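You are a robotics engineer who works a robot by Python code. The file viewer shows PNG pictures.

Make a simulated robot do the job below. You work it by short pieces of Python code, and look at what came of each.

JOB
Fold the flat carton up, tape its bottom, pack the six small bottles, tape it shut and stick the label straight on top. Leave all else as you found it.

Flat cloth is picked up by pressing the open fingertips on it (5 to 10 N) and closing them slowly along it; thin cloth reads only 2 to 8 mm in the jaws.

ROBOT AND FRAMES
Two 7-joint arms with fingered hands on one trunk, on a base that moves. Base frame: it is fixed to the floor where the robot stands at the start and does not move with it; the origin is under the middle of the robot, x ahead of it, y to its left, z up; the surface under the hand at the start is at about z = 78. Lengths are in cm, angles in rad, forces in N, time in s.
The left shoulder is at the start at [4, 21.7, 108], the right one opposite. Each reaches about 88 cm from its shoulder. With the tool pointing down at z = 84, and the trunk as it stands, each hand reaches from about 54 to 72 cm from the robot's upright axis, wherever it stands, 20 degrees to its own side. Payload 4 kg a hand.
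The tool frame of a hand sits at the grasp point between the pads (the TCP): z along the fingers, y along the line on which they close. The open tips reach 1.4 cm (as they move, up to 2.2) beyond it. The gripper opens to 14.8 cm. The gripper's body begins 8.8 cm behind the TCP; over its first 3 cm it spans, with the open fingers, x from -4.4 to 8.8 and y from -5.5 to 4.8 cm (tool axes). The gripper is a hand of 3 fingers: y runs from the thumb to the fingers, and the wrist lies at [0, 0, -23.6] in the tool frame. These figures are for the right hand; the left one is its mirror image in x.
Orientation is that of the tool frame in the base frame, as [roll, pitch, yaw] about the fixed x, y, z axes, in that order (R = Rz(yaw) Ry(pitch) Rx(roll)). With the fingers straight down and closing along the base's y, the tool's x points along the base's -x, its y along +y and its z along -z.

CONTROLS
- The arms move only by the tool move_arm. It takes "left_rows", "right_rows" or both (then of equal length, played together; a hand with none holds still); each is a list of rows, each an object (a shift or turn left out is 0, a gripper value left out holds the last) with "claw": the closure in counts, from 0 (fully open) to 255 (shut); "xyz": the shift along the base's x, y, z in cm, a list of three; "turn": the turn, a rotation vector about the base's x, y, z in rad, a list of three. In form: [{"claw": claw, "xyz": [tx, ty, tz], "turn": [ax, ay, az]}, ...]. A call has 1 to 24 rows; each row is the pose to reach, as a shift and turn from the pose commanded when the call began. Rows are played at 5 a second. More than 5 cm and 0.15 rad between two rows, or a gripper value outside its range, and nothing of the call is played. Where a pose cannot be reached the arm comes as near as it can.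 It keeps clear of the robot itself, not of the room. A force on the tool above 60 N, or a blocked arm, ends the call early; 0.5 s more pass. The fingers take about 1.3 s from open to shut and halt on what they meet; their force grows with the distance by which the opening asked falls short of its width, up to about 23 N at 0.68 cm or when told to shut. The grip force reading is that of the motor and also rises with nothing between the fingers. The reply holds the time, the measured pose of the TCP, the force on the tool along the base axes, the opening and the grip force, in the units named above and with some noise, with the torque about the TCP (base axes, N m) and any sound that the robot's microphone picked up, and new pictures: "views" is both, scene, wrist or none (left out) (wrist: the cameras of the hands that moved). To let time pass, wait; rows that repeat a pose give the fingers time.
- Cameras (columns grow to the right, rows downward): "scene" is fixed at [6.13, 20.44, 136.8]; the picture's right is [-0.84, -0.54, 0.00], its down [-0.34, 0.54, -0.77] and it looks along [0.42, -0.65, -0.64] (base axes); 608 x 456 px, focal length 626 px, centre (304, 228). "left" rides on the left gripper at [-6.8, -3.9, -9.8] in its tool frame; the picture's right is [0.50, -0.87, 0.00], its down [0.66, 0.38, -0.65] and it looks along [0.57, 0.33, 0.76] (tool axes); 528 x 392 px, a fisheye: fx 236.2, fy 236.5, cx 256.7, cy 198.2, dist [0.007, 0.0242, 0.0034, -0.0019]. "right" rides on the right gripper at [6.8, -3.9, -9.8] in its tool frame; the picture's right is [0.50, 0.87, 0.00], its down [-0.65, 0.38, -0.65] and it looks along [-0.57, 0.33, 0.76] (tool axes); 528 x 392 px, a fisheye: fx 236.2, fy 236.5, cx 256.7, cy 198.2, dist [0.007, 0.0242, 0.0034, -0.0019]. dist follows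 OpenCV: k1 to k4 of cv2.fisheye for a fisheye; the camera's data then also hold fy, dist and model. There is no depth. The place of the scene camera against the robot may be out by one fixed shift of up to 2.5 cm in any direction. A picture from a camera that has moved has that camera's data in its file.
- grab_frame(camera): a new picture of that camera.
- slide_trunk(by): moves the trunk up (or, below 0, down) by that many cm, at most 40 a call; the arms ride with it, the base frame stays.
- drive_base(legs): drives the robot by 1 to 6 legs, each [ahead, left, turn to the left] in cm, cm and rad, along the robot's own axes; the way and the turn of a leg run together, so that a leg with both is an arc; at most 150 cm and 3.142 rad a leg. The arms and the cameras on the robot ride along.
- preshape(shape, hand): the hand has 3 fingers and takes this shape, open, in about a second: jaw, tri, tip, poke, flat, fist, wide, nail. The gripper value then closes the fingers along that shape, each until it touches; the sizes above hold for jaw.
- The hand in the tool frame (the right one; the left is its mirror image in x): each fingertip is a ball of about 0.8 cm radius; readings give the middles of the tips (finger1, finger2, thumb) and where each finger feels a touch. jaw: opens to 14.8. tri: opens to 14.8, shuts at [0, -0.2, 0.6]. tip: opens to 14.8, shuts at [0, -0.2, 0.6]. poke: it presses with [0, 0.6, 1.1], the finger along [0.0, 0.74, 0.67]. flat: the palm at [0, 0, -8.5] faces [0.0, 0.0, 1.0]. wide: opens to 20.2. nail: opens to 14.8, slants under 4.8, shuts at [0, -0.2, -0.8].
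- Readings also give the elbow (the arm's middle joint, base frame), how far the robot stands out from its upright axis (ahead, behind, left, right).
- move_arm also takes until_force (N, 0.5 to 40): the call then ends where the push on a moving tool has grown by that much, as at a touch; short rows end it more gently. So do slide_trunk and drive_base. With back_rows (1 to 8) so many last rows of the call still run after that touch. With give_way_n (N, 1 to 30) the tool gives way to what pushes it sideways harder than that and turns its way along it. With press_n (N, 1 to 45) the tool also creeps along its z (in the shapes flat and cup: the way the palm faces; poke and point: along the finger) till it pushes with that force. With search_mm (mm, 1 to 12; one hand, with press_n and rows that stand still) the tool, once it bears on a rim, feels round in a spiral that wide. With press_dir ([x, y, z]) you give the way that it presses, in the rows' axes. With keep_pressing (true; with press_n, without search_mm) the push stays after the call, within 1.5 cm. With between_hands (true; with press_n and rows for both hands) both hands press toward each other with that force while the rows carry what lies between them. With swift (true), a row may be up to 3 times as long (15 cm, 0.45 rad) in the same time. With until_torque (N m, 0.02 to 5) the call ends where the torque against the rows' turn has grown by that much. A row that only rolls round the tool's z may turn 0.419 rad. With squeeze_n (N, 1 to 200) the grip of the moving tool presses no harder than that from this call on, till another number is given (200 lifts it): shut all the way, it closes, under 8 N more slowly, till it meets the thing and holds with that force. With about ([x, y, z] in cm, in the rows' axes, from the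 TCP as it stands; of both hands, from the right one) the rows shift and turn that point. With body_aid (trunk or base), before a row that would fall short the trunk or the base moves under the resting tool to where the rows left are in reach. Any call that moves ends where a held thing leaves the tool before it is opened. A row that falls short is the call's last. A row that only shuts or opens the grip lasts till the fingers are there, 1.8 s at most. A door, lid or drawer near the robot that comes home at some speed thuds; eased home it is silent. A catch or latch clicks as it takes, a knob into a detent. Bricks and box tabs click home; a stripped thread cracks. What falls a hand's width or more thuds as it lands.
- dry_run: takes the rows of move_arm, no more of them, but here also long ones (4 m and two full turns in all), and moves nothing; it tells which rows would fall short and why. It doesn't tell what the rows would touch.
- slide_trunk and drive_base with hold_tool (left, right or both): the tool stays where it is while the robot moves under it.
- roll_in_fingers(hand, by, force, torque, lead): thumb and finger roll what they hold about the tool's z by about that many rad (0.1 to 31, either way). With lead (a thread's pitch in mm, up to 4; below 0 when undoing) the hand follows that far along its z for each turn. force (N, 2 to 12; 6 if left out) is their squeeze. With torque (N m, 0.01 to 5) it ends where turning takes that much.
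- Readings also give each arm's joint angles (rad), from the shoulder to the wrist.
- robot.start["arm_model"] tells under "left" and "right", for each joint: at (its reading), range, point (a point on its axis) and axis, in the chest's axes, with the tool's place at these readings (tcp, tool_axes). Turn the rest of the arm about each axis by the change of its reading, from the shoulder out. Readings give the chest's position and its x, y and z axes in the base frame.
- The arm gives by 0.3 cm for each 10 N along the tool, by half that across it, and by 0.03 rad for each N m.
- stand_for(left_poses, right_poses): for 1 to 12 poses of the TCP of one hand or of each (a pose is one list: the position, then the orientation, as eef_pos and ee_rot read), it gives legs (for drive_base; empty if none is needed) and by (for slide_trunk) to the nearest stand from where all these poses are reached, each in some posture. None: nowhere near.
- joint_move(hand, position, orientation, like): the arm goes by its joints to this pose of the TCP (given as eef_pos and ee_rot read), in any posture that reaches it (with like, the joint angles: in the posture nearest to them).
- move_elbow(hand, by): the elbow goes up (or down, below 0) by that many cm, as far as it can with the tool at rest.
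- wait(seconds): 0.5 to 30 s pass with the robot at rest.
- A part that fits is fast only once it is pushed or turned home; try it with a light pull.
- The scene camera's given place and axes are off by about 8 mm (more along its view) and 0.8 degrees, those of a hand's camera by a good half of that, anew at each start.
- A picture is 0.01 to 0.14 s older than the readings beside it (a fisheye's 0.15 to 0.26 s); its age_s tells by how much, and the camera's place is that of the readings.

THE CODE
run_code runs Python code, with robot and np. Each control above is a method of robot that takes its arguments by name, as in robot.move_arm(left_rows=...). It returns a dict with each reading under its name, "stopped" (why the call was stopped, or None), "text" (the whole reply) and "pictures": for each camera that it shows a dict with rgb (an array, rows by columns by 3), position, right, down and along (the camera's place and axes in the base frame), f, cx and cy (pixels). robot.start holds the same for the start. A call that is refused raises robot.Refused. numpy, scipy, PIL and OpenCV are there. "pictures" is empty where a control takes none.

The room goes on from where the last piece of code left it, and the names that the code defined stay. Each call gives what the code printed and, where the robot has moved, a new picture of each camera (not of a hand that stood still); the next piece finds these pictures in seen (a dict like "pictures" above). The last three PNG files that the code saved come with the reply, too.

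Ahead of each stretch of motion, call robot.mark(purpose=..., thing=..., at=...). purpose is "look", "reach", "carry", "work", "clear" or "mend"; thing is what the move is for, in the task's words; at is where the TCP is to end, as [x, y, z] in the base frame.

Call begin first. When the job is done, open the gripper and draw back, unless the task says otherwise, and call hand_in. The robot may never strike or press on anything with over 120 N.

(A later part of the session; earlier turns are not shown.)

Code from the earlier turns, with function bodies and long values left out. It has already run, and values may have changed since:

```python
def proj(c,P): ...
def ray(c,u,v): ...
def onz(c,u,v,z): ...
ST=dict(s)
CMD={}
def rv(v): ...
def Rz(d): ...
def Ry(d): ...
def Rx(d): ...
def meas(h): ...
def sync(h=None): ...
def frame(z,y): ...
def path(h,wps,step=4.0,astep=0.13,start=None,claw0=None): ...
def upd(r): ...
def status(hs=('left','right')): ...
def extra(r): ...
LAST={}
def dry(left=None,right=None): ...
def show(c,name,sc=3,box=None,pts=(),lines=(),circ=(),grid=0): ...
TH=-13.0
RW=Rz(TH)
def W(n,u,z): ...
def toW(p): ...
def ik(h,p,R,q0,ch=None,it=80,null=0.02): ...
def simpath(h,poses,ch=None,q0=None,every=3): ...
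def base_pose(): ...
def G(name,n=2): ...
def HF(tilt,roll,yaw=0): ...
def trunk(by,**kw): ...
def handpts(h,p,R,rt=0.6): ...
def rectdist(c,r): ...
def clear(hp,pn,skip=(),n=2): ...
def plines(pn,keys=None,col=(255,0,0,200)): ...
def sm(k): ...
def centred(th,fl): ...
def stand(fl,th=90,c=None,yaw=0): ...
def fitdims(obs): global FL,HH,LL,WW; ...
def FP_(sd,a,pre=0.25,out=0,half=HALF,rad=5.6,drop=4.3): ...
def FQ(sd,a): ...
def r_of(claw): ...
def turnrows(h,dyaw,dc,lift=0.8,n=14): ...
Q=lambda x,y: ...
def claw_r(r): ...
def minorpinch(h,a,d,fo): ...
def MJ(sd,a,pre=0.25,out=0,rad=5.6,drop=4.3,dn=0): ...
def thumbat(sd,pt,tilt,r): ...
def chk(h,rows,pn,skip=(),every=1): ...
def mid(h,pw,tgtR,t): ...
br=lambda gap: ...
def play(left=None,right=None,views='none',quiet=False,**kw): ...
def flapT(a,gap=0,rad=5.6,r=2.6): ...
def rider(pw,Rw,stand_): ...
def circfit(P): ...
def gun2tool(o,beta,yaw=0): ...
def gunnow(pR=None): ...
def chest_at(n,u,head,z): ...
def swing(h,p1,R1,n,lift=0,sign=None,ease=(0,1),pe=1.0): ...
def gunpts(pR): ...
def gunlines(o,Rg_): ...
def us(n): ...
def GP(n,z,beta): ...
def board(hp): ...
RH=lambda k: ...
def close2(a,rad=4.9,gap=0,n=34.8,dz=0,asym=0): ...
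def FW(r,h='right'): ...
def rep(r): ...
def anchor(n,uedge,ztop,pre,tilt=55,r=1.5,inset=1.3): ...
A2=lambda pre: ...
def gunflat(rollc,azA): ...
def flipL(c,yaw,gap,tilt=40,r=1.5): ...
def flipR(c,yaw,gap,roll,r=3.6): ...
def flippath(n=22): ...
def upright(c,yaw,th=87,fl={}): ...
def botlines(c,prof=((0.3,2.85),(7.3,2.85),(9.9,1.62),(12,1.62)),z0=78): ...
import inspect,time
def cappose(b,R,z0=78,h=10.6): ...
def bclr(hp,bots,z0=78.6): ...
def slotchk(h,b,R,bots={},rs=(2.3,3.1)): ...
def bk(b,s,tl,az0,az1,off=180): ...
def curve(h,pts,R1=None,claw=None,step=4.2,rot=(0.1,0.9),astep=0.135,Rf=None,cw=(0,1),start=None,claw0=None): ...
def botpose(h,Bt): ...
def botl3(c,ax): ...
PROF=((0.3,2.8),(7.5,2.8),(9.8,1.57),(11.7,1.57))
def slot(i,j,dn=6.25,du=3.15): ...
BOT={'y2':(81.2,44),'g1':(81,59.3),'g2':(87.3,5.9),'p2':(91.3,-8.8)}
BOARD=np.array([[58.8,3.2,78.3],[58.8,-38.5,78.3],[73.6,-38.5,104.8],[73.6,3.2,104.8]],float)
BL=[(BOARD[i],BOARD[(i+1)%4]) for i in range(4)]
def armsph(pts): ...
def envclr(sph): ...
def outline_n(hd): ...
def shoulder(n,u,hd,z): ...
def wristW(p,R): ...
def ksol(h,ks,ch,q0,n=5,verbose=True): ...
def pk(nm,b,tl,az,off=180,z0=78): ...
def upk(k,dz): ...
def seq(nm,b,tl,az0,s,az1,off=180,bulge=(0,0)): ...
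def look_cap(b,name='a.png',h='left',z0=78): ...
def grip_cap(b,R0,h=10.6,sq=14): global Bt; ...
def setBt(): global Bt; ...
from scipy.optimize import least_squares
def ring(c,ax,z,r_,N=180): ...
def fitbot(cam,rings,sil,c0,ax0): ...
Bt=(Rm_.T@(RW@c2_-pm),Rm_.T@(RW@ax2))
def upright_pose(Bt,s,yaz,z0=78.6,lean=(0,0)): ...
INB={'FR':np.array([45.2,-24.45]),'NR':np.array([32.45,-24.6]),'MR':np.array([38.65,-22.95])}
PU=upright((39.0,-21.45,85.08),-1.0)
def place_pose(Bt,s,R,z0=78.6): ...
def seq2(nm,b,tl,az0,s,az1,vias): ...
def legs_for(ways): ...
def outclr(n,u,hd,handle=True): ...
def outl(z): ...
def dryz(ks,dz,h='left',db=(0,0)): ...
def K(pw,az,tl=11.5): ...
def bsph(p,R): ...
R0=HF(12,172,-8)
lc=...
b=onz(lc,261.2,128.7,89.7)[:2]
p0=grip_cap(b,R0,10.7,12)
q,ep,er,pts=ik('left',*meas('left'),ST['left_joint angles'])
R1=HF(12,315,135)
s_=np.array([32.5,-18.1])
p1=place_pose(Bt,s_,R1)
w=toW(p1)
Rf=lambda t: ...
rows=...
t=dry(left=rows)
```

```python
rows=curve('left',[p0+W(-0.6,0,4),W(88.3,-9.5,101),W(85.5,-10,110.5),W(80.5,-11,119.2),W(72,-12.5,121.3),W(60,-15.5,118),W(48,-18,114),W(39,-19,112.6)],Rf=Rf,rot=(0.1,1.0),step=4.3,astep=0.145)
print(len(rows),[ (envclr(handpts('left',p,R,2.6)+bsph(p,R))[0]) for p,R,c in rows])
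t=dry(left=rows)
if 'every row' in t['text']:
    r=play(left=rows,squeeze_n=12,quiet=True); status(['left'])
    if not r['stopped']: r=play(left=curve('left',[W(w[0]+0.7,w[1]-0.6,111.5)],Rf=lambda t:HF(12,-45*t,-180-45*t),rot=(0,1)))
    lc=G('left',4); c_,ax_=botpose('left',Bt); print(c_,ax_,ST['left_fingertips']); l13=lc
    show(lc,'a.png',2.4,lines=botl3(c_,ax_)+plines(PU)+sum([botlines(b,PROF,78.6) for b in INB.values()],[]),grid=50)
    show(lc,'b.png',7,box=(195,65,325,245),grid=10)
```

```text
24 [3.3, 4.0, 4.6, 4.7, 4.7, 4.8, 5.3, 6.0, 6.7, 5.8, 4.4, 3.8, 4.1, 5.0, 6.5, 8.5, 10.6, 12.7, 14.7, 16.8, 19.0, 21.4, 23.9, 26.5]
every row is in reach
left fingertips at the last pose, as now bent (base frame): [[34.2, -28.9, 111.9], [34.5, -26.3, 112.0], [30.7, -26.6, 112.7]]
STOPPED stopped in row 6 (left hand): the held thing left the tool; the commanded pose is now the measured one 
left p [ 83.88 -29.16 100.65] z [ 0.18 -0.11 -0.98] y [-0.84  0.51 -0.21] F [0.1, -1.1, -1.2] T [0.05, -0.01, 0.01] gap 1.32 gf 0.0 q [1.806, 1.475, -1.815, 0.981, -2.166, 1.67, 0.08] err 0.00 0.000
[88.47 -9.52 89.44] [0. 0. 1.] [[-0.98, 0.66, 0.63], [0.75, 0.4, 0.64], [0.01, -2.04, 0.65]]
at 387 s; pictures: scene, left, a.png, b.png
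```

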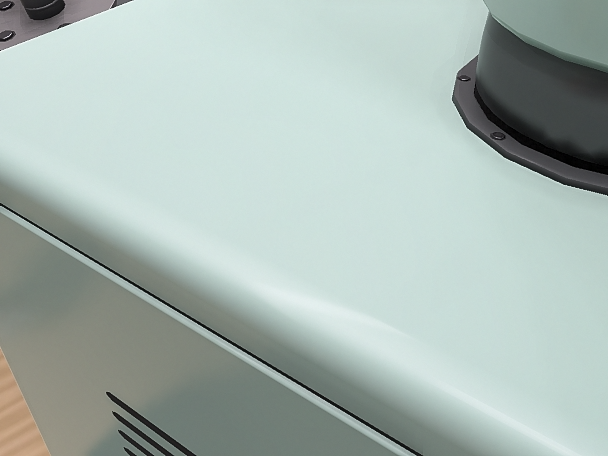

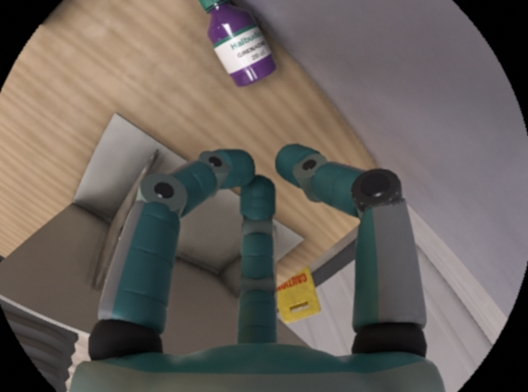

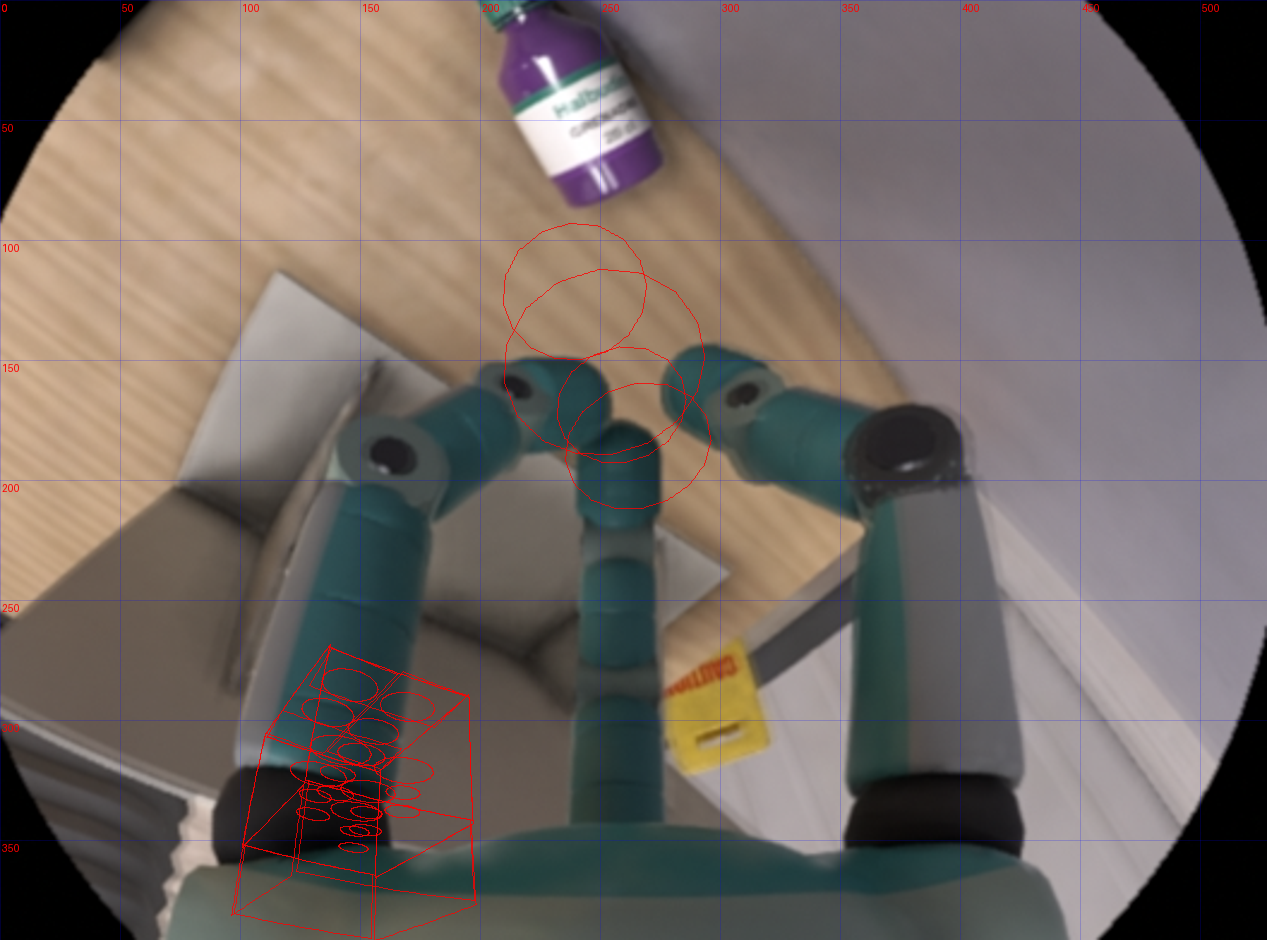

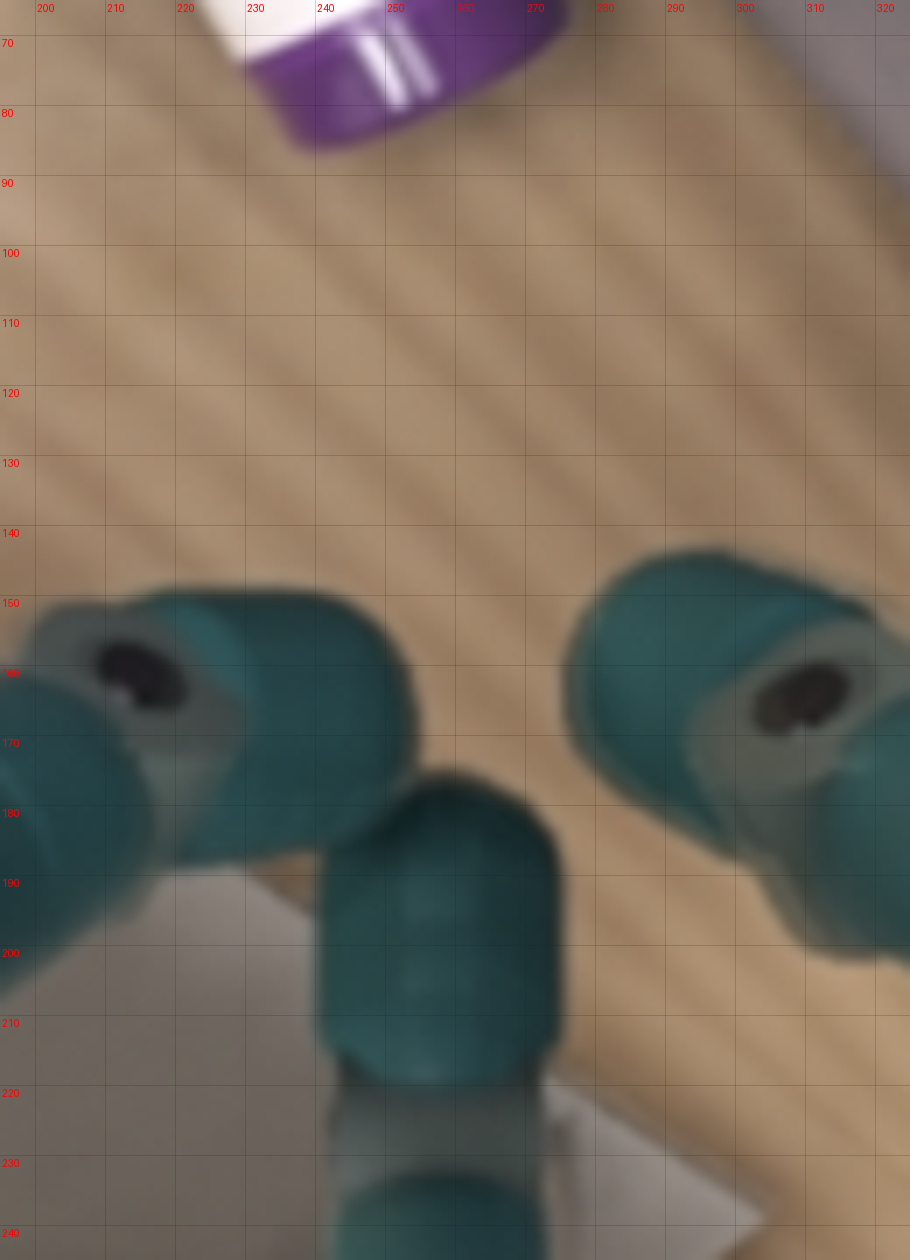

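```python
print(LAST['r']['text'])
a=G('left',1); time.sleep(1.0); b_=G('left',4); l14=b_
print(np.abs(a['rgb'].astype(int)-b_['rgb']).mean())
show(b_,'a.png',7,box=(170,0,330,110),grid=10); show(a,'b.png',7,box=(170,0,330,110),grid=10)
```

```text
clock: 386.3
left_eef_pos: [83.88, -29.16, 100.65]
left_ee_rot: [-2.93, -0.002, -2.117]
left_ft_force: [0.1, -1.1, -1.2]
left_ft_torque: [0.05, -0.01, 0.01]
left_finger_gap: 1.32
left_gripper_force: 0.0
left_shape: jaw
left_fingertips: [[-0.98, 0.66, 0.63], [0.75, 0.4, 0.64], [0.01, -2.04, 0.65]]
left_joint angles: [1.806, 1.475, -1.815, 0.981, -2.166, 1.67, 0.08]
left_elbow: [64.65, -2.68, 123.97]
right_eef_pos: [-25.13, -30.68, 114.2]
right_ee_rot: [-2.531, 0.01, -1.599]
right_ft_force: [1.1, 0.2, 0.2]
right_ft_torque: [-0.01, 0.0, -0.04]
right_finger_gap: 4.36
right_gripper_force: 0.0
right_shape: jaw
right_fingertips: [[2.58, 1.45, 0.58], [-2.63, 1.45, 0.55], [0.0, -2.97, 0.68]]
right_joint angles: [1.518, 1.234, -1.148, 1.766, -1.627, 1.955, -1.576]
right_elbow: [-48.59, -6.29, 123.68]
left joints allow a turn about the tool's z of: [2.967, -2.793]
trunk travel left (down, up): [-40.0, 10.5]
robot x, y, heading: [7.44, 10.44, -1.617]
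stands out: [52.1, 27.6, 85.3, 62.2]
chest position: [7.59, 9.88, 122.93]
chest axes: [[-0.0445, -0.999, -0.0034], [0.999, -0.0445, -0.0009], [0.0007, -0.0034, 1.0]]
stopped in row 6 (left hand): the held thing left the tool; the commanded pose is now the measured one
2.0915565089672232
at 387 s; pictures: a.png, b.png
```

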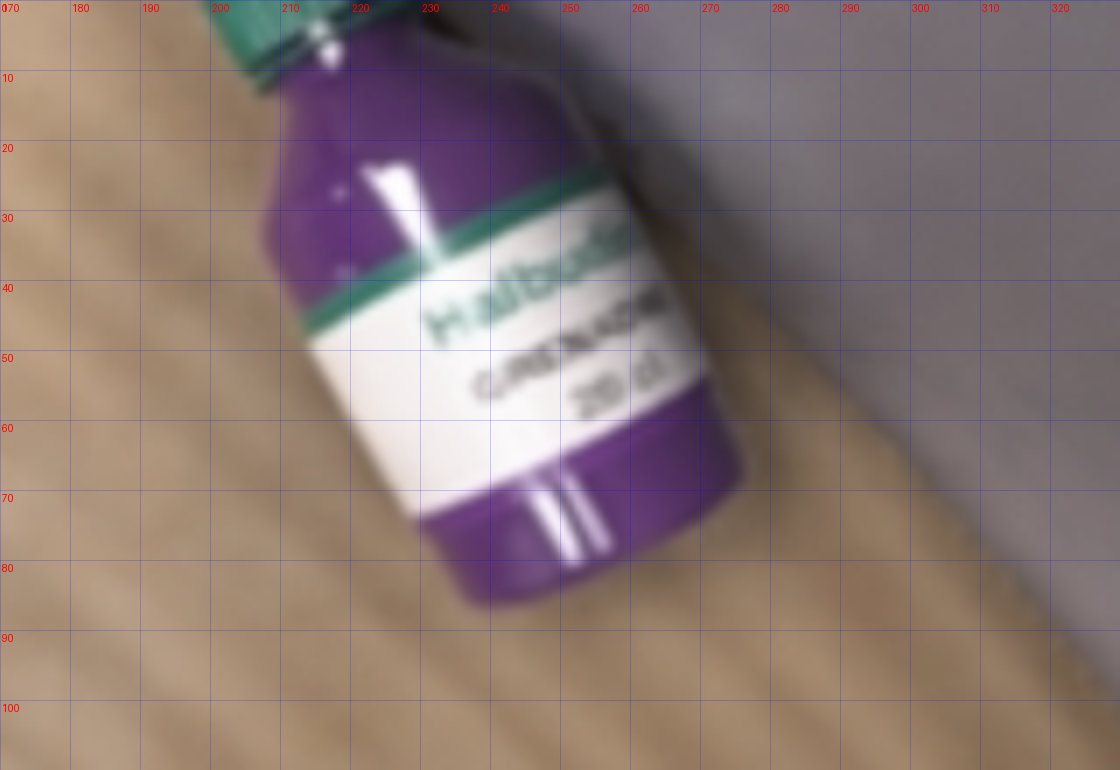

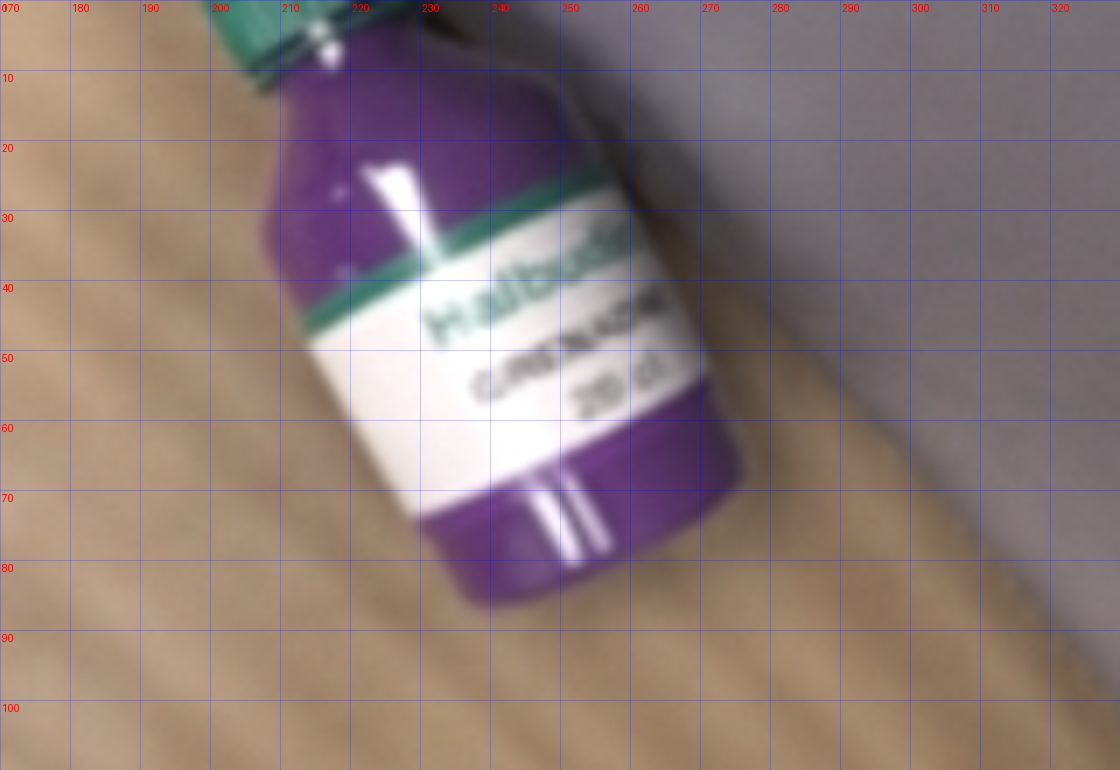

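```python
def fitlying(cam,sil,ends,x0):
    def mk(x): return np.array([x[0],x[1],80.8]),np.array([np.cos(x[2]),np.sin(x[2]),0])
    def rg(c,ax,z,r_):
        a=np.cross(ax,[0,0,1]); t=np.linspace(0,2*np.pi,720)[:,None]; return c+ax*z+r_*(a*np.cos(t)+np.array([0,0,1])*np.sin(t))
    def res(x):
        c,ax=mk(x); o=[]
        for p in sil:
            d=ray(cam,*p); nrm=np.cross(d,ax); nrm/=np.linalg.norm(nrm); o.append((abs((c-cam['position'])@nrm)-2.8)*8)
        for z,r_,p in ends: o.append(np.linalg.norm(proj(cam,rg(c,ax,z,r_))-p,axis=1).min())
        return np.array(o)
    o=least_squares(res,x0,jac='3-point'); print(o.fun.round(1)); return mk(o.x)
def botl4(c,ax):
    a=np.cross(ax,[0,0,1.]); a/=np.linalg.norm(a); b=np.cross(ax,a); t=np.linspace(0,2*np.pi,17); L=[]
    for z,r_ in ((0.2,2.8),(7.5,2.8),(9.8,1.57),(11.7,1.57)):
        P=[c+ax*z+r_*(a*np.cos(x)+b*np.sin(x)) for x in t]; L+=[(P[i],P[i+1]) for i in range(16)]
    return L
print(onz(l14,256,77,80.8),onz(l14,218,5,80.8))
cL,aL=fitlying(l14,[(208,35),(214,48.5),(228.5,73),(258.5,27),(271,53),(275.5,65)],[(0.1,2.7,(258,80)),(0.1,2.7,(242,86.5)),(9.8,1.57,(207,13.3)),(9.8,1.57,(221,5))],[94,-7,1.3])
print(cL,aL,np.degrees(np.arctan2(aL[1],aL[0])),'cap',cL+aL*10.7,'shoulder',cL+aL*7.5)
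print('wall',[onz(l14,u,v,78).round(1) for u,v in ((250,2),(285,50),(320,92),(360,147))])
show(l14,'a.png',5,box=(130,0,380,170),lines=botl4(cL,aL)+[([99,-30,78],[99,30,78])],grid=10)
```

```text
[92.99 -9.67 80.8 ] [96.83 -0.33 80.8 ]
[-0.5  0.9  0.3  0.9  0.7 -0.3  0.1  0.2  0.6  0.3]
[93.04 -9.76 80.8 ] [0.38 0.93 0.  ] 67.95268261444794 cap [97.05  0.15 80.8 ] shoulder [95.85 -2.81 80.8 ]
wall [array([100.3,  -2.8,  78. ]), array([ 98.6, -10.6,  78. ]), array([ 98. , -18.8,  78. ]), array([ 97.1, -31.7,  78. ])]
at 387 s; pictures: a.png
```

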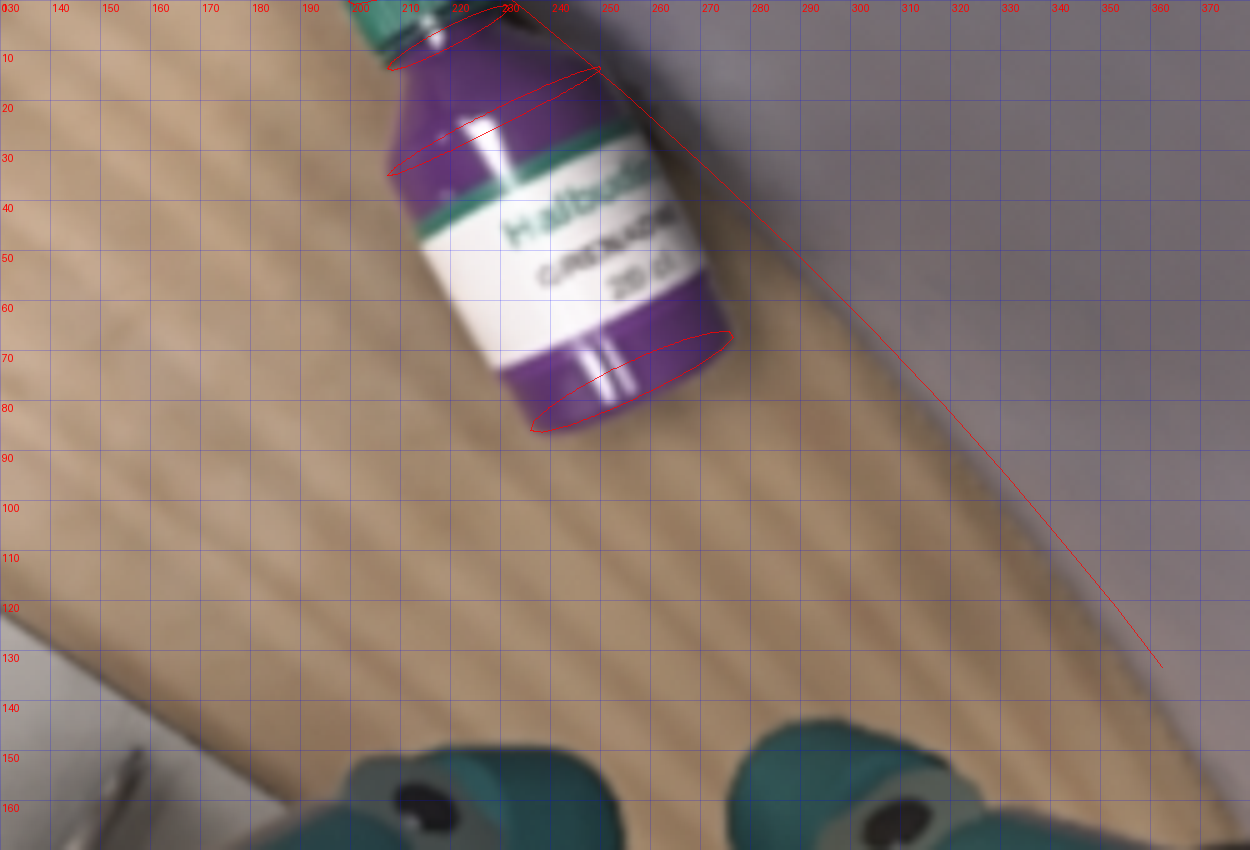

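```python
WALL=98.7
def lyingR(aL,lw,lcp,rho=0):
    """hand over a lying bottle, thumb on the far side; lw: lean of tool z toward the far side, lcp: hand leans toward the cap end"""
    az=np.degrees(np.arctan2(aL[1],aL[0])); R=frame([0,0,-1],[0,1,0])
    R=R@rv([0,0,np.radians(rho)]); R=Ry(lcp)@R; R=Rx(-lw)@R
    return RW@Rz(az)@R
def botR(h_): return np.interp(h_,[0,7.5,9.4,9.8,9.81,11.7],[2.8,2.8,1.4,1.3,1.57,1.57])
def botdist(P,c,ax):
    d=P-c; h_=d@ax; rr=np.linalg.norm(d-h_*ax); H=np.linspace(0,11.7,118)
    prof=np.r_[np.c_[H,botR(H)],np.c_[np.zeros(15),np.linspace(0,2.8,15)],np.c_[np.full(8,11.7),np.linspace(0,1.57,8)]]
    s=-1 if (0<h_<11.7 and rr<botR(h_)) else 1
    return s*np.linalg.norm(prof-[h_,rr],axis=1).min()
def contacts(p,R,c,ax,rt=0.7):
    o={}
    for az,nm in ((30,'fa'),(150,'fb'),(-90,'th')):
        e=np.array([np.cos(np.radians(az)),np.sin(np.radians(az)),0]); o[nm]=None
        for r_ in np.arange(7.5,0.5,-0.05):
            P=toW(p+R@(e*r_+[0,0,0.6]))
            if botdist(P,c,ax)<rt:
                d=P-c; h_=d@ax; v=d-h_*ax; far=np.cross(ax,[0,0,1])
                o[nm]=(round(float(r_),2),round(float(h_),1),int(np.degrees(np.arctan2(v[2],v@far))),round(float(P[2]),1)); break
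    return o
def graspL(c,ax,lw,lcp,rho,hT,thT,r_open):
    R=lyingR(ax,lw,lcp,rho); far=np.cross(ax,[0,0,1]); T=c+ax*hT+3.65*(far*np.cos(np.radians(thT))+np.array([0,0,np.sin(np.radians(thT))]))
    return RW@T-R@np.array([0,-r_open,0.6]),R
def wallclr(hp): return sorted((round(float(WALL-c[0]-r),1),nm) for c,r,nm in hp)[:2]
def tabclr(hp): return min((round(float(c[2]-r-78),1),nm) for c,r,nm in hp)
for lw,lcp,rho,hT,thT in ((20,15,0,4,30),(22,15,0,4,32),(24,12,0,4,30),(22,15,8,3.8,32),(22,15,-8,3.8,32),(22,20,0,4,36),(26,18,0,4,36)):
    p,R=graspL(cL,aL,lw,lcp,rho,hT,thT,5.2); hp=handpts('left',p,R,5.2)
    print((lw,lcp,rho,hT,thT),toW(p).round(1),toW(R[:,2]).round(2),'wrist',wristW(p,R).round(1),wallclr(hp),min((round(float(WALL-c[0]-r),1)) for c,r,nm in hp if nm=='cam'),tabclr(hp)); print('    ',contacts(p,R,cL,aL))
    for st,z in (((4.92,11.83,-79.8),108),((7.6,19,-89),108),((7.6,19,-89),114)):
        q,ep,er,pts=ik('left',p,R,[1.4,1.5,-1.8,0.8,-1.7,1.3,0.2],chest_at(*st,z),200)
        print('       ',st,z,q,'err %.1f'%ep,toW(pts[3]).round(0),envclr(armsph(pts)),min(round(float(rectdist(c,BOARD)-r),1) for c,r,nm in armsph(pts)))
```

```text
(20, 15, 0, 4, 30) [92.8 -5.2 81.4] [ 0.21 -0.36 -0.91] wrist [ 87.9   3.4 102.8] [(-0.6, 'cam'), (0.3, 'th2')] -0.6 (-0.1, 'fb2')
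     {'fa': (3.2, 1.3, 177, 81.0), 'fb': (3.75, 7.1, -156, 79.4), 'th': (5.0, 4.0, 30, 82.6)}
        (4.92, 11.83, -79.8) 108 [ 1.47  1.6  -1.73  0.82 -1.5   1.18 -0.24] err 0.0 [ 64.  16. 107.] (1.9, 'fore', 'board') 1.9
        (7.6, 19, -89) 108 [ 1.5   1.76 -1.74  0.98 -1.58  1.13 -0.05] err 0.0 [ 66.  20. 108.] (3.7, 'fore', 'board') 3.7
        (7.6, 19, -89) 114 [ 1.33  1.69 -1.92  0.91 -1.17  0.87 -0.11] err 0.0 [ 66.  17. 113.] (3.3, 'fore', 'board') 3.3
(22, 15, 0, 4, 32) [92.8 -5.2 81.3] [ 0.24 -0.38 -0.9 ] wrist [ 87.2   3.7 102.5] [(-0.3, 'cam'), (0.3, 'th2')] -0.3 (-0.2, 'fb2')
     {'fa': (3.2, 1.3, 179, 80.9), 'fb': (3.75, 7.1, -154, 79.3), 'th': (5.0, 4.0, 32, 82.7)}
        (4.92, 11.83, -79.8) 108 [ 1.48  1.63 -1.74  0.89 -1.5   1.11 -0.19] err 0.0 [ 63.  17. 107.] (2.2, 'fore', 'board') 2.2
        (7.6, 19, -89) 108 [ 1.5   1.79 -1.75  1.03 -1.59  1.07  0.01] err 0.0 [ 66.  21. 108.] (4.0, 'fore', 'board') 4.0
        (7.6, 19, -89) 114 [ 1.35  1.71 -1.93  0.96 -1.2   0.8  -0.06] err 0.0 [ 66.  18. 113.] (3.4, 'fore', 'board') 3.4
(24, 12, 0, 4, 30) [92.9 -5.3 81. ] [ 0.29 -0.34 -0.89] wrist [ 86.    2.8 102.1] [(0.2, 'cam'), (0.3, 'th2')] 0.2 (-0.4, 'fb2')
     {'fa': (3.55, 1.0, -172, 80.4), 'fb': (3.8, 7.2, -151, 79.1), 'th': (5.0, 4.0, 30, 82.5)}
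        (4.92, 11.83, -79.8) 108 [ 1.48  1.65 -1.74  0.97 -1.61  1.06 -0.06] err 0.0 [ 63.  18. 107.] (1.7, 'fore', 'board') 1.7
        (7.6, 19, -89) 108 [ 1.48  1.8  -1.75  1.1  -1.7   1.03  0.13] err 0.0 [ 66.  21. 108.] (3.3, 'fore', 'board') 3.3
        (7.6, 19, -89) 114 [ 1.34  1.72 -1.91  1.03 -1.36  0.75  0.11] err 0.0 [ 66.  19. 114.] (2.8, 'fore', 'board') 2.8
(22, 15, 8, 3.8, 32) [93.1 -4.8 81.2] [ 0.24 -0.38 -0.9 ] wrist [ 87.5   4.1 102.3] [(-1.1, 'cam'), (0.4, 'th2')] -1.1 (-0.2, 'fb2')
     {'fa': (2.9, 2.3, -175, 80.5), 'fb': (4.1, 8.2, -148, 79.1), 'th': (5.0, 3.8, 32, 82.7)}
        (4.92, 11.83, -79.8) 108 [ 1.48  1.63 -1.75  0.87 -1.48  1.11 -0.35] err 0.0 [ 63.  17. 107.] (2.5, 'fore', 'board') 2.5
        (7.6, 19, -89) 108 [ 1.5   1.79 -1.76  1.02 -1.57  1.07 -0.16] err 0.0 [ 66.  21. 108.] (4.3, 'fore', 'board') 4.3
        (7.6, 19, -89) 114 [ 1.36  1.71 -1.96  0.94 -1.17  0.8  -0.23] err 0.0 [ 66.  18. 113.] (3.7, 'fore', 'board') 3.7
(22, 15, -8, 3.8, 32) [92.4 -6.  81.5] [ 0.24 -0.38 -0.9 ] wrist [ 86.8   2.9 102.7] [(0.4, 'th2'), (0.5, 'th2')] 0.7 (-0.2, 'fb2')
     {'fa': (3.75, -0.3, 171, 81.3), 'fb': (3.15, 5.5, -160, 79.7), 'th': (5.0, 3.8, 32, 82.7)}
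        (4.92, 11.83, -79.8) 108 [ 1.48  1.63 -1.73  0.91 -1.53  1.11 -0.01] err 0.0 [ 63.  17. 107.] (1.6, 'fore', 'board') 1.6
        (7.6, 19, -89) 108 [ 1.49  1.78 -1.74  1.05 -1.62  1.07  0.18] err 0.0 [ 66.  21. 108.] (3.4, 'fore', 'board') 3.4
        (7.6, 19, -89) 114 [ 1.34  1.71 -1.9   0.98 -1.24  0.81  0.12] err 0.0 [ 66.  18. 113.] (2.9, 'fore', 'board') 2.9
(22, 20, 0, 4, 36) [92.7 -5.1 81.5] [ 0.2  -0.45 -0.87] wrist [ 88.    5.5 102.1] [(-0.8, 'cam'), (0.5, 'th2')] -0.8 (-0.4, 'fb2')
     {'fa': (2.75, 1.8, 172, 81.2), 'fb': (3.65, 7.0, -154, 79.3), 'th': (5.0, 4.0, 36, 82.9)}
        (4.92, 11.83, -79.8) 108 [ 1.47  1.63 -1.77  0.83 -1.32  1.11 -0.34] err 0.0 [ 63.  18. 107.] (3.4, 'fore', 'board') 3.4
        (7.6, 19, -89) 108 [ 1.52  1.8  -1.79  0.99 -1.43  1.05 -0.13] err 0.0 [ 66.  21. 108.] (4.5, 'wrist', 'wall') 5.3
        (7.6, 19, -89) 114 [ 1.41  1.72 -2.02  0.92 -0.99  0.81 -0.26] err 0.0 [ 66.  19. 113.] (4.5, 'wrist', 'wall') 4.6
(26, 18, 0, 4, 36) [92.8 -5.1 81.2] [ 0.27 -0.44 -0.85] wrist [ 86.4   5.3 101.4] [(-0.1, 'cam'), (0.5, 'th2')] -0.1 (-0.7, 'fb2')
     {'fa': (3.1, 1.4, -178, 80.7), 'fb': (3.7, 7.0, -148, 79.0), 'th': (5.0, 4.0, 36, 82.9)}
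        (4.92, 11.83, -79.8) 108 [ 1.48  1.68 -1.79  0.96 -1.39  0.97 -0.19] err 0.0 [ 63.  19. 107.] (3.6, 'fore', 'board') 3.6
        (7.6, 19, -89) 108 [ 1.51  1.84 -1.8   1.1  -1.51  0.93  0.02] err 0.0 [ 65.  23. 108.] (4.9, 'fore', 'board') 4.9
        (7.6, 19, -89) 114 [ 1.43  1.76 -2.02  1.03 -1.12  0.67 -0.09] err 0.0 [ 66.  20. 113.] (4.4, 'fore', 'board') 4.4
at 387 s; pictures: none, as the robot has not moved
```

```python
EA=np.array([np.cos(np.radians(30)),np.sin(np.radians(30)),0])
def graspF(c,ax,lw,lcp,rho,hT,thT,r_open,dd=3.65):
    R=lyingR(ax,lw,lcp,rho)@rv([0,0,np.radians(-120)]); far=np.cross(ax,[0,0,1]); T=c+ax*hT+dd*(far*np.cos(np.radians(thT))+np.array([0,0,np.sin(np.radians(thT))]))
    return RW@T-R@(EA*r_open+[0,0,0.6]),R
for lw,lcp,rho,hT,thT in ((16,10,0,3.9,26),(16,12,0,3.9,28),(16,12,6,3.7,28),(17,14,0,3.9,30),(17,14,6,3.7,30)):
    p,R=graspF(cL,aL,lw,lcp,rho,hT,thT,5.0); hp=handpts('left',p,R,5.0)
    print((lw,lcp,rho,hT,thT),toW(p).round(1),toW(R[:,2]).round(2),'yaz %.0f'%np.degrees(np.arctan2(*toW(R[:,1])[1::-1])),'wrist',wristW(p,R).round(1),wallclr(hp),tabclr(hp),min((round(float(botdist(c,cL,aL)-r),1),nm) for c,r,nm in hp if nm[:2]!='fa')); print('    ',contacts(p,R,cL,aL))
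    for st,z in (((8,16,-90),108),((8,21,-90),108),((8,25,-90),108),((8,21,-90),114)):
        q,ep,er,pts=ik('left',p,R,[1.4,1.5,-1.8,0.8,-1.7,1.3,2],chest_at(*st,z),200)
        print('       ',st,z,q,'err %.1f'%ep,toW(pts[3]).round(0),min(round(float(rectdist(c,BOARD)-r),1) for c,r,nm in armsph(pts)))
print(outclr(8,21,-90))
```

```text
(16, 10, 0, 3.9, 26) [93.  -5.4 81.6] [ 0.19 -0.26 -0.95] yaz -85 wrist [ 88.6   0.8 103.9] [(0.2, 'fa1'), (0.2, 'fa1')] (0.7, 'th2') (0.3, 'th2')
     {'fa': (4.8, 3.9, 26, 82.3), 'fb': (3.75, 0.7, 175, 81.0), 'th': (4.15, 7.4, -164, 79.9)}
        (8, 16, -90) 108 [ 1.49  1.79 -1.7   0.97 -1.72  1.28  2.03] err 0.0 [ 66.  17. 108.] 2.1
        (8, 21, -90) 108 [ 1.49  1.67 -1.69  0.87 -1.72  1.3   2.06] err 0.0 [ 67.  17. 108.] 2.3
        (8, 25, -90) 108 [ 1.49  1.56 -1.69  0.74 -1.72  1.31  2.04] err 0.0 [ 66.  17. 107.] 2.2
        (8, 21, -90) 114 [ 1.27  1.6  -1.81  0.8  -1.34  1.04  2.04] err 0.0 [ 66.  15. 113.] 2.3
(16, 12, 0, 3.9, 28) [92.9 -5.4 81.7] [ 0.17 -0.29 -0.94] yaz -85 wrist [ 88.9   1.6 103.9] [(0.2, 'fa1'), (0.2, 'fa1')] (0.6, 'th2') (0.3, 'th2')
     {'fa': (4.8, 3.9, 28, 82.5), 'fb': (3.55, 0.9, 172, 81.3), 'th': (4.1, 7.4, -164, 79.9)}
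        (8, 16, -90) 108 [ 1.49  1.8  -1.71  0.95 -1.66  1.27  2.  ] err 0.0 [ 66.  17. 108.] 2.5
        (8, 21, -90) 108 [ 1.48  1.68 -1.7   0.86 -1.67  1.28  2.02] err 0.0 [ 67.  18. 108.] 2.8
        (8, 25, -90) 108 [ 1.48  1.57 -1.69  0.74 -1.66  1.3   2.01] err 0.0 [ 66.  18. 107.] 2.8
        (8, 21, -90) 114 [ 1.27  1.61 -1.82  0.79 -1.27  1.03  1.99] err 0.0 [ 66.  16. 113.] 2.7
(16, 12, 6, 3.7, 28) [93.1 -5.1 81.6] [ 0.17 -0.29 -0.94] yaz -91 wrist [ 89.    1.8 103.8] [(0.3, 'fa1'), (0.3, 'fa1')] (0.6, 'th2') (0.3, 'th2')
     {'fa': (4.8, 3.7, 28, 82.5), 'fb': (3.2, 1.7, 176, 81.0), 'th': (4.35, 8.1, -160, 79.8)}
        (8, 16, -90) 108 [ 1.49  1.8  -1.71  0.94 -1.65  1.27  1.88] err 0.0 [ 66.  17. 108.] 2.7
        (8, 21, -90) 108 [ 1.48  1.68 -1.7   0.85 -1.66  1.28  1.91] err 0.0 [ 67.  18. 108.] 3.0
        (8, 25, -90) 108 [ 1.47  1.57 -1.69  0.73 -1.65  1.29  1.9 ] err 0.0 [ 66.  18. 107.] 2.9
        (8, 21, -90) 114 [ 1.26  1.61 -1.83  0.77 -1.25  1.03  1.87] err 0.0 [ 66.  16. 113.] 2.9
(17, 14, 0, 3.9, 30) [92.9 -5.3 81.7] [ 0.17 -0.33 -0.93] yaz -86 wrist [ 88.8   2.5 103.6] [(0.3, 'fa1'), (0.3, 'fa1')] (0.5, 'th2') (0.3, 'th2')
     {'fa': (4.8, 3.9, 30, 82.6), 'fb': (3.4, 1.0, 170, 81.3), 'th': (4.1, 7.3, -162, 79.7)}
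        (8, 16, -90) 108 [ 1.49  1.82 -1.72  0.97 -1.6   1.23  1.98] err 0.0 [ 66.  18. 108.] 3.1
        (8, 21, -90) 108 [ 1.48  1.7  -1.71  0.88 -1.61  1.23  2.02] err 0.0 [ 66.  19. 108.] 3.4
        (8, 25, -90) 108 [ 1.47  1.59 -1.69  0.77 -1.61  1.25  2.01] err 0.0 [ 66.  19. 107.] 3.4
        (8, 21, -90) 114 [ 1.27  1.63 -1.85  0.81 -1.2   0.98  1.96] err 0.0 [ 67.  16. 113.] 3.2
(17, 14, 6, 3.7, 30) [93.1 -5.1 81.6] [ 0.17 -0.33 -0.93] yaz -92 wrist [ 89.    2.7 103.5] [(0.4, 'fa1'), (0.4, 'fa1')] (0.4, 'th2') (0.3, 'th2')
     {'fa': (4.8, 3.7, 30, 82.6), 'fb': (3.1, 1.8, 175, 81.1), 'th': (4.4, 8.1, -158, 79.6)}
        (8, 16, -90) 108 [ 1.49  1.82 -1.73  0.96 -1.59  1.23  1.86] err 0.0 [ 66.  18. 108.] 3.2
        (8, 21, -90) 108 [ 1.48  1.7  -1.71  0.87 -1.6   1.23  1.9 ] err 0.0 [ 66.  19. 108.] 3.6
        (8, 25, -90) 108 [ 1.46  1.59 -1.7   0.76 -1.59  1.24  1.9 ] err 0.0 [ 66.  19. 107.] 3.6
        (8, 21, -90) 114 [ 1.27  1.63 -1.86  0.8  -1.17  0.98  1.84] err 0.0 [ 67.  16. 113.] 3.3
(1.3, 6.0)
at 387 s; pictures: none, as the robot has not moved
```

```python
GA=(18,14,3,3.7,30,5.5)
pg,Rg=graspF(cL,aL,*GA); hp=handpts('left',pg,Rg,5.5); print(toW(pg),wallclr(hp),tabclr(hp),contacts(pg,Rg,cL,aL))
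SD=(7.7,21,-90); DZ=-13.5
hov=pg-Rg[:,2]*9+W(-0.8,0,0); print('hover',toW(hov),wallclr(handpts('left',hov,Rg,5.5)))
hw=toW(hov)+[0,0,-DZ]; pr,Rr=rider(hw,Rg,SD); print(toW(pr))
rows=curve('left',[(CMD['left'][0]+pr)/2+W(-1,0,0.5),pr],Rr,claw=claw_r(5.5),rot=(0,1),astep=0.14)
print(len(rows),[envclr(handpts('left',p,R,r_of(c)))[0] for p,R,c in rows])
t=dry(left=rows); q=simpath('left',rows,every=5)
legs,tr=legs_for([SD]); print(legs,[outclr(*x) for x in tr])
for z in (122.9,116,109.4):
    q2,ep,er,pts=ik('left',hov+[0,0,z-109.4],Rg,q,chest_at(*SD,z),100); print(z,q2,envclr(armsph(pts)))
```

```text
[92.52 -5.11 81.42] [(0.4, 'fa2'), (0.4, 'fa2')] (0.0, 'th2') {'fa': (5.3, 3.7, 30, 82.6), 'fb': (2.5, 1.9, 177, 80.9), 'th': (3.45, 7.0, -161, 79.7)}
hover [90.04 -2.08 89.72] [(2.9, 'fa2'), (2.9, 'fa2')]
[ 90.05   3.94 103.22]
16 [5.5, 6.1, 6.0, 5.9, 5.9, 6.0, 6.2, 6.5, 6.9, 7.2, 7.1, 6.3, 5.4, 4.6, 3.7, 2.8]
every row is in reach
left fingertips at the last pose, as now bent (base frame): [[87.9, -17.1, 102.4], [89.2, -17.0, 102.7], [88.8, -15.2, 102.0]]
0 q [ 1.8   1.5  -1.78  1.   -2.18  1.69  0.2 ] err 0.0 0.00 elbowW [ 64.  13. 123.] wristW [ 84.  -7. 124.]
5 q [ 1.74  1.63 -1.63  1.07 -2.16  1.72  0.77] err 0.0 0.00 elbowW [ 64.  18. 123.] wristW [ 84.  -1. 125.]
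10 q [ 1.66  1.77 -1.53  1.14 -2.07  1.64  1.39] err 0.0 0.00 elbowW [ 62.  23. 123.] wristW [ 84.   6. 125.]
15 q [ 1.63  1.88 -1.51  1.18 -2.    1.52  2.04] err 0.0 0.00 elbowW [ 61.  26. 123.] wristW [ 84.  11. 125.]
[[-8.876131554497068, 3.6185646096577386, -0.1806891295541595]] [(2.0, 2.2), (2.0, 2.5), (2.0, 2.9), (2.0, 3.4), (2.0, 3.8), (1.9, 4.2), (1.9, 4.7), (1.8, 5.2), (1.7, 5.7), (1.6, 6.2)]
122.9 [ 1.61  1.88 -1.51  1.17 -1.98  1.51  2.03] (6.9, 'wrist', 'wall')
116 [ 1.61  1.88 -1.51  1.17 -1.98  1.51  2.03] (6.9, 'wrist', 'wall')
109.4 [ 1.61  1.88 -1.51  1.17 -1.98  1.51  2.03] (6.9, 'fore', 'board')
at 387 s; pictures: scene
```

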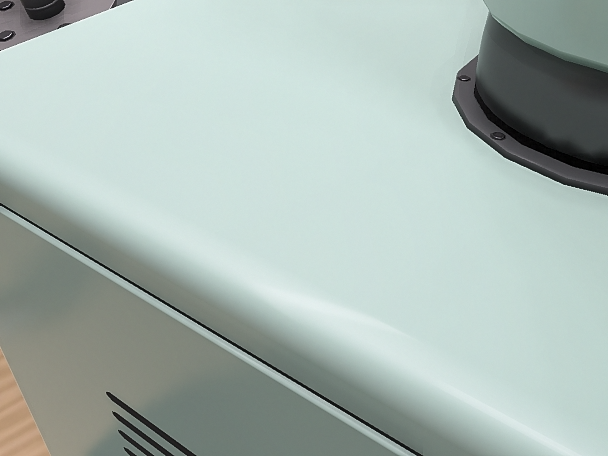

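```python
GA=(17.5,14,3,3.7,30,5.1)
pg,Rg=graspF(cL,aL,*GA); hov=pg-Rg[:,2]*9+W(-1.2,0,0); pr,Rr=rider(toW(hov)+[0,0,-DZ],Rg,SD)
robot.mark(purpose='mend',thing='sixth small bottle, fallen on its side',at=pg.tolist())
rows=curve('left',[(CMD['left'][0]+pr)/2+W(-1,0,0.5),pr],Rr,claw=claw_r(5.1),rot=(0,1),astep=0.14)
r=play(left=rows,squeeze_n=20)
if not r['stopped']:
    r=robot.drive_base(legs=legs); upd(r); sync(); extra(r); b,h=base_pose(); print(r['stopped'],toW(b),np.degrees(h)-TH,toW(meas('left')[0]))
    if not r['stopped']:
        r=trunk(DZ); status(); print(toW(meas('left')[0]),toW(ST['left_elbow']))
        lc=G('left',4); l15=lc
        show(lc,'a.png',2.4,lines=botl4(cL,aL)+[([WALL,-30,78],[WALL,30,78])]+BL,grid=50)
        rc=G('right',3); show(rc,'b.png',6,box=(30,0,230,130))
```

```text
> left joints allow a turn about the tool's z of: [5.061, -1.396]
left p [ 88.49 -16.67 103.37] z [ 0.16 -0.34 -0.93] y [-0.02 -0.94  0.34] F [-0.3, -0.5, 0.3] T [0.01, 0.0, -0.02] gap 8.58 gf 0.1 q [2.058, 1.868, -1.695, 1.15, -2.283, 1.744, 1.92] err 0.15 0.006
None [ 7.69 21.    0.  ] -90.01781156452202 [ 90.02  -2.47 103.36]
chest [12.43, 18.3, 109.58] None
left p [ 87.08 -22.66  89.89] z [ 0.1  -0.36 -0.93] y [-0.19 -0.92  0.34] F [1.1, 0.0, 0.3] T [-0.01, -0.02, 0.02] gap 8.58 gf 0.0 q [2.063, 1.866, -1.698, 1.148, -2.285, 1.744, 1.918] err 0.00 0.000
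right p [-27.34 -15.79 100.95] z [ 0.56 -0.11 -0.82] y [-0.8   0.17 -0.57] F [0.3, -0.4, 0.0] T [0.0, 0.02, -0.01] gap 4.37 gf 0.1 q [1.508, 1.232, -1.14, 1.763, -1.632, 1.955, -1.578] err 0.00 0.000
[89.95 -2.49 89.89] [ 65.27  23.57 105.82]
at 395 s; pictures: scene, right, left, a.png, b.png
```

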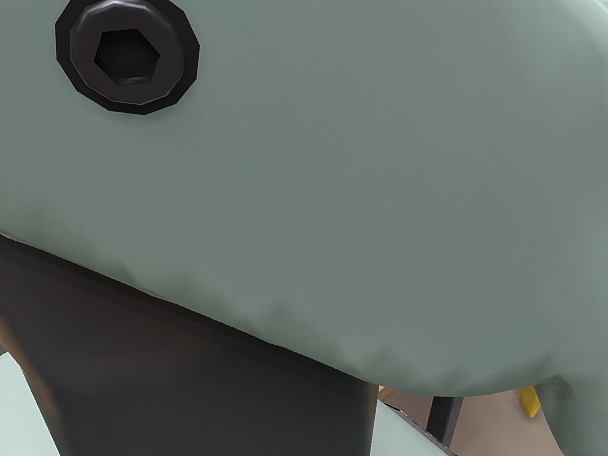

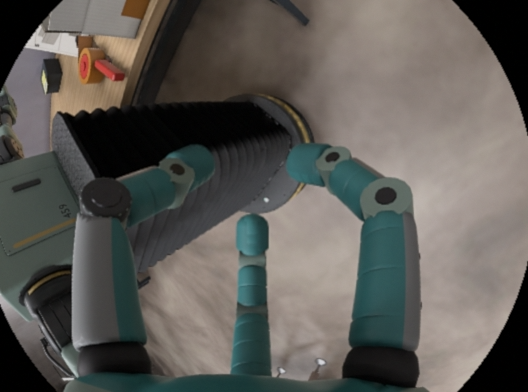

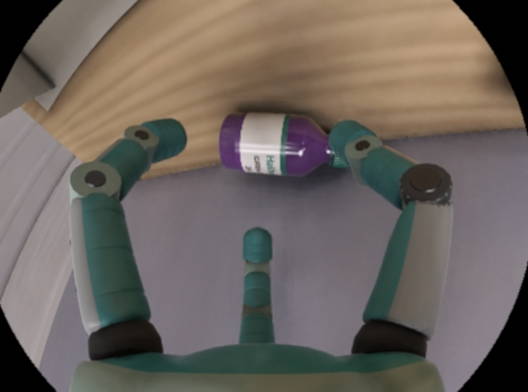

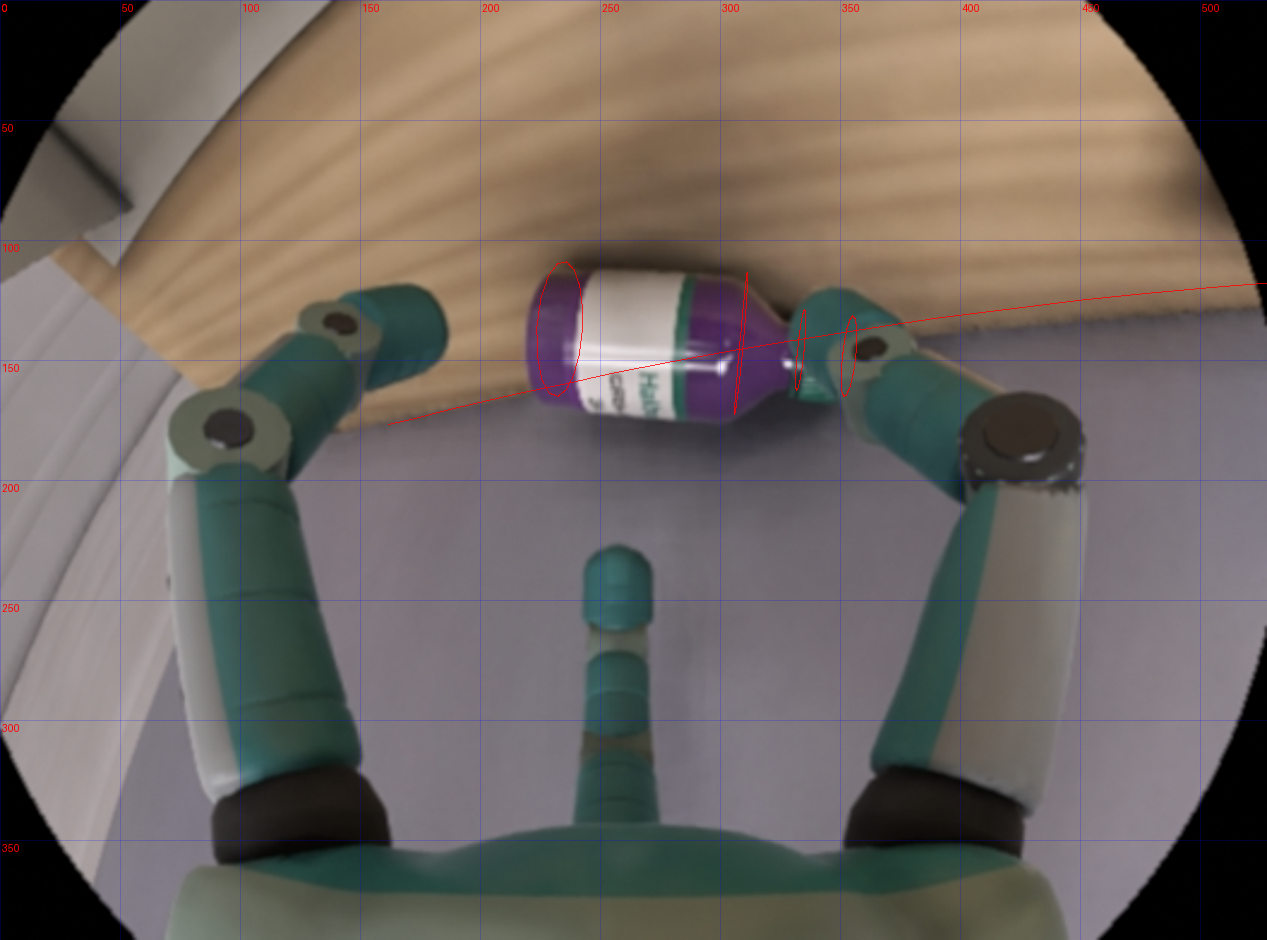

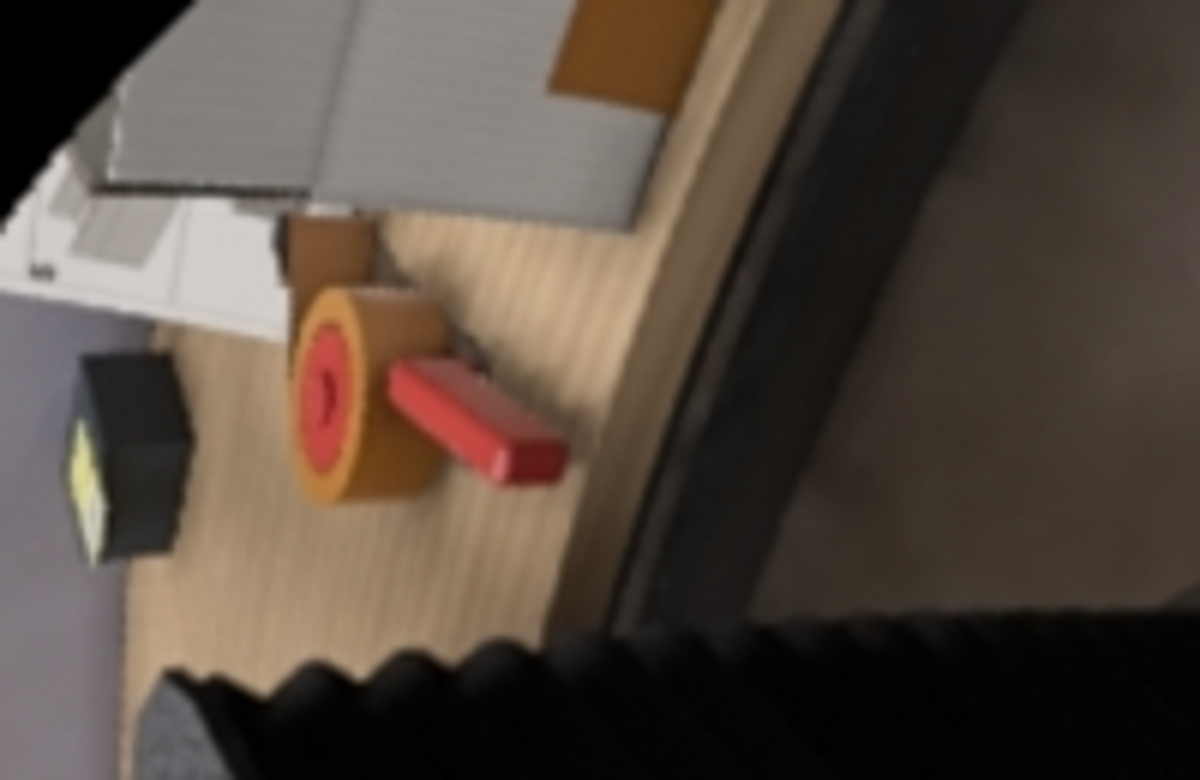

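```python
show(l15,'a.png',6,box=(160,95,360,195),grid=10)
print([onz(l15,u,v,78).round(1) for u,v in ((150,179),(190,172),(212,167.5),(400,138),(450,132.5),(500,129))])
```

```text
[array([ 98.4, -33.5,  78. ]), array([ 99.1, -23. ,  78. ]), array([ 99.2, -18.5,  78. ]), array([99.6,  5.8, 78. ]), array([99.7, 11.3, 78. ]), array([99.9, 17.1, 78. ])]
at 395 s; pictures: a.png
```

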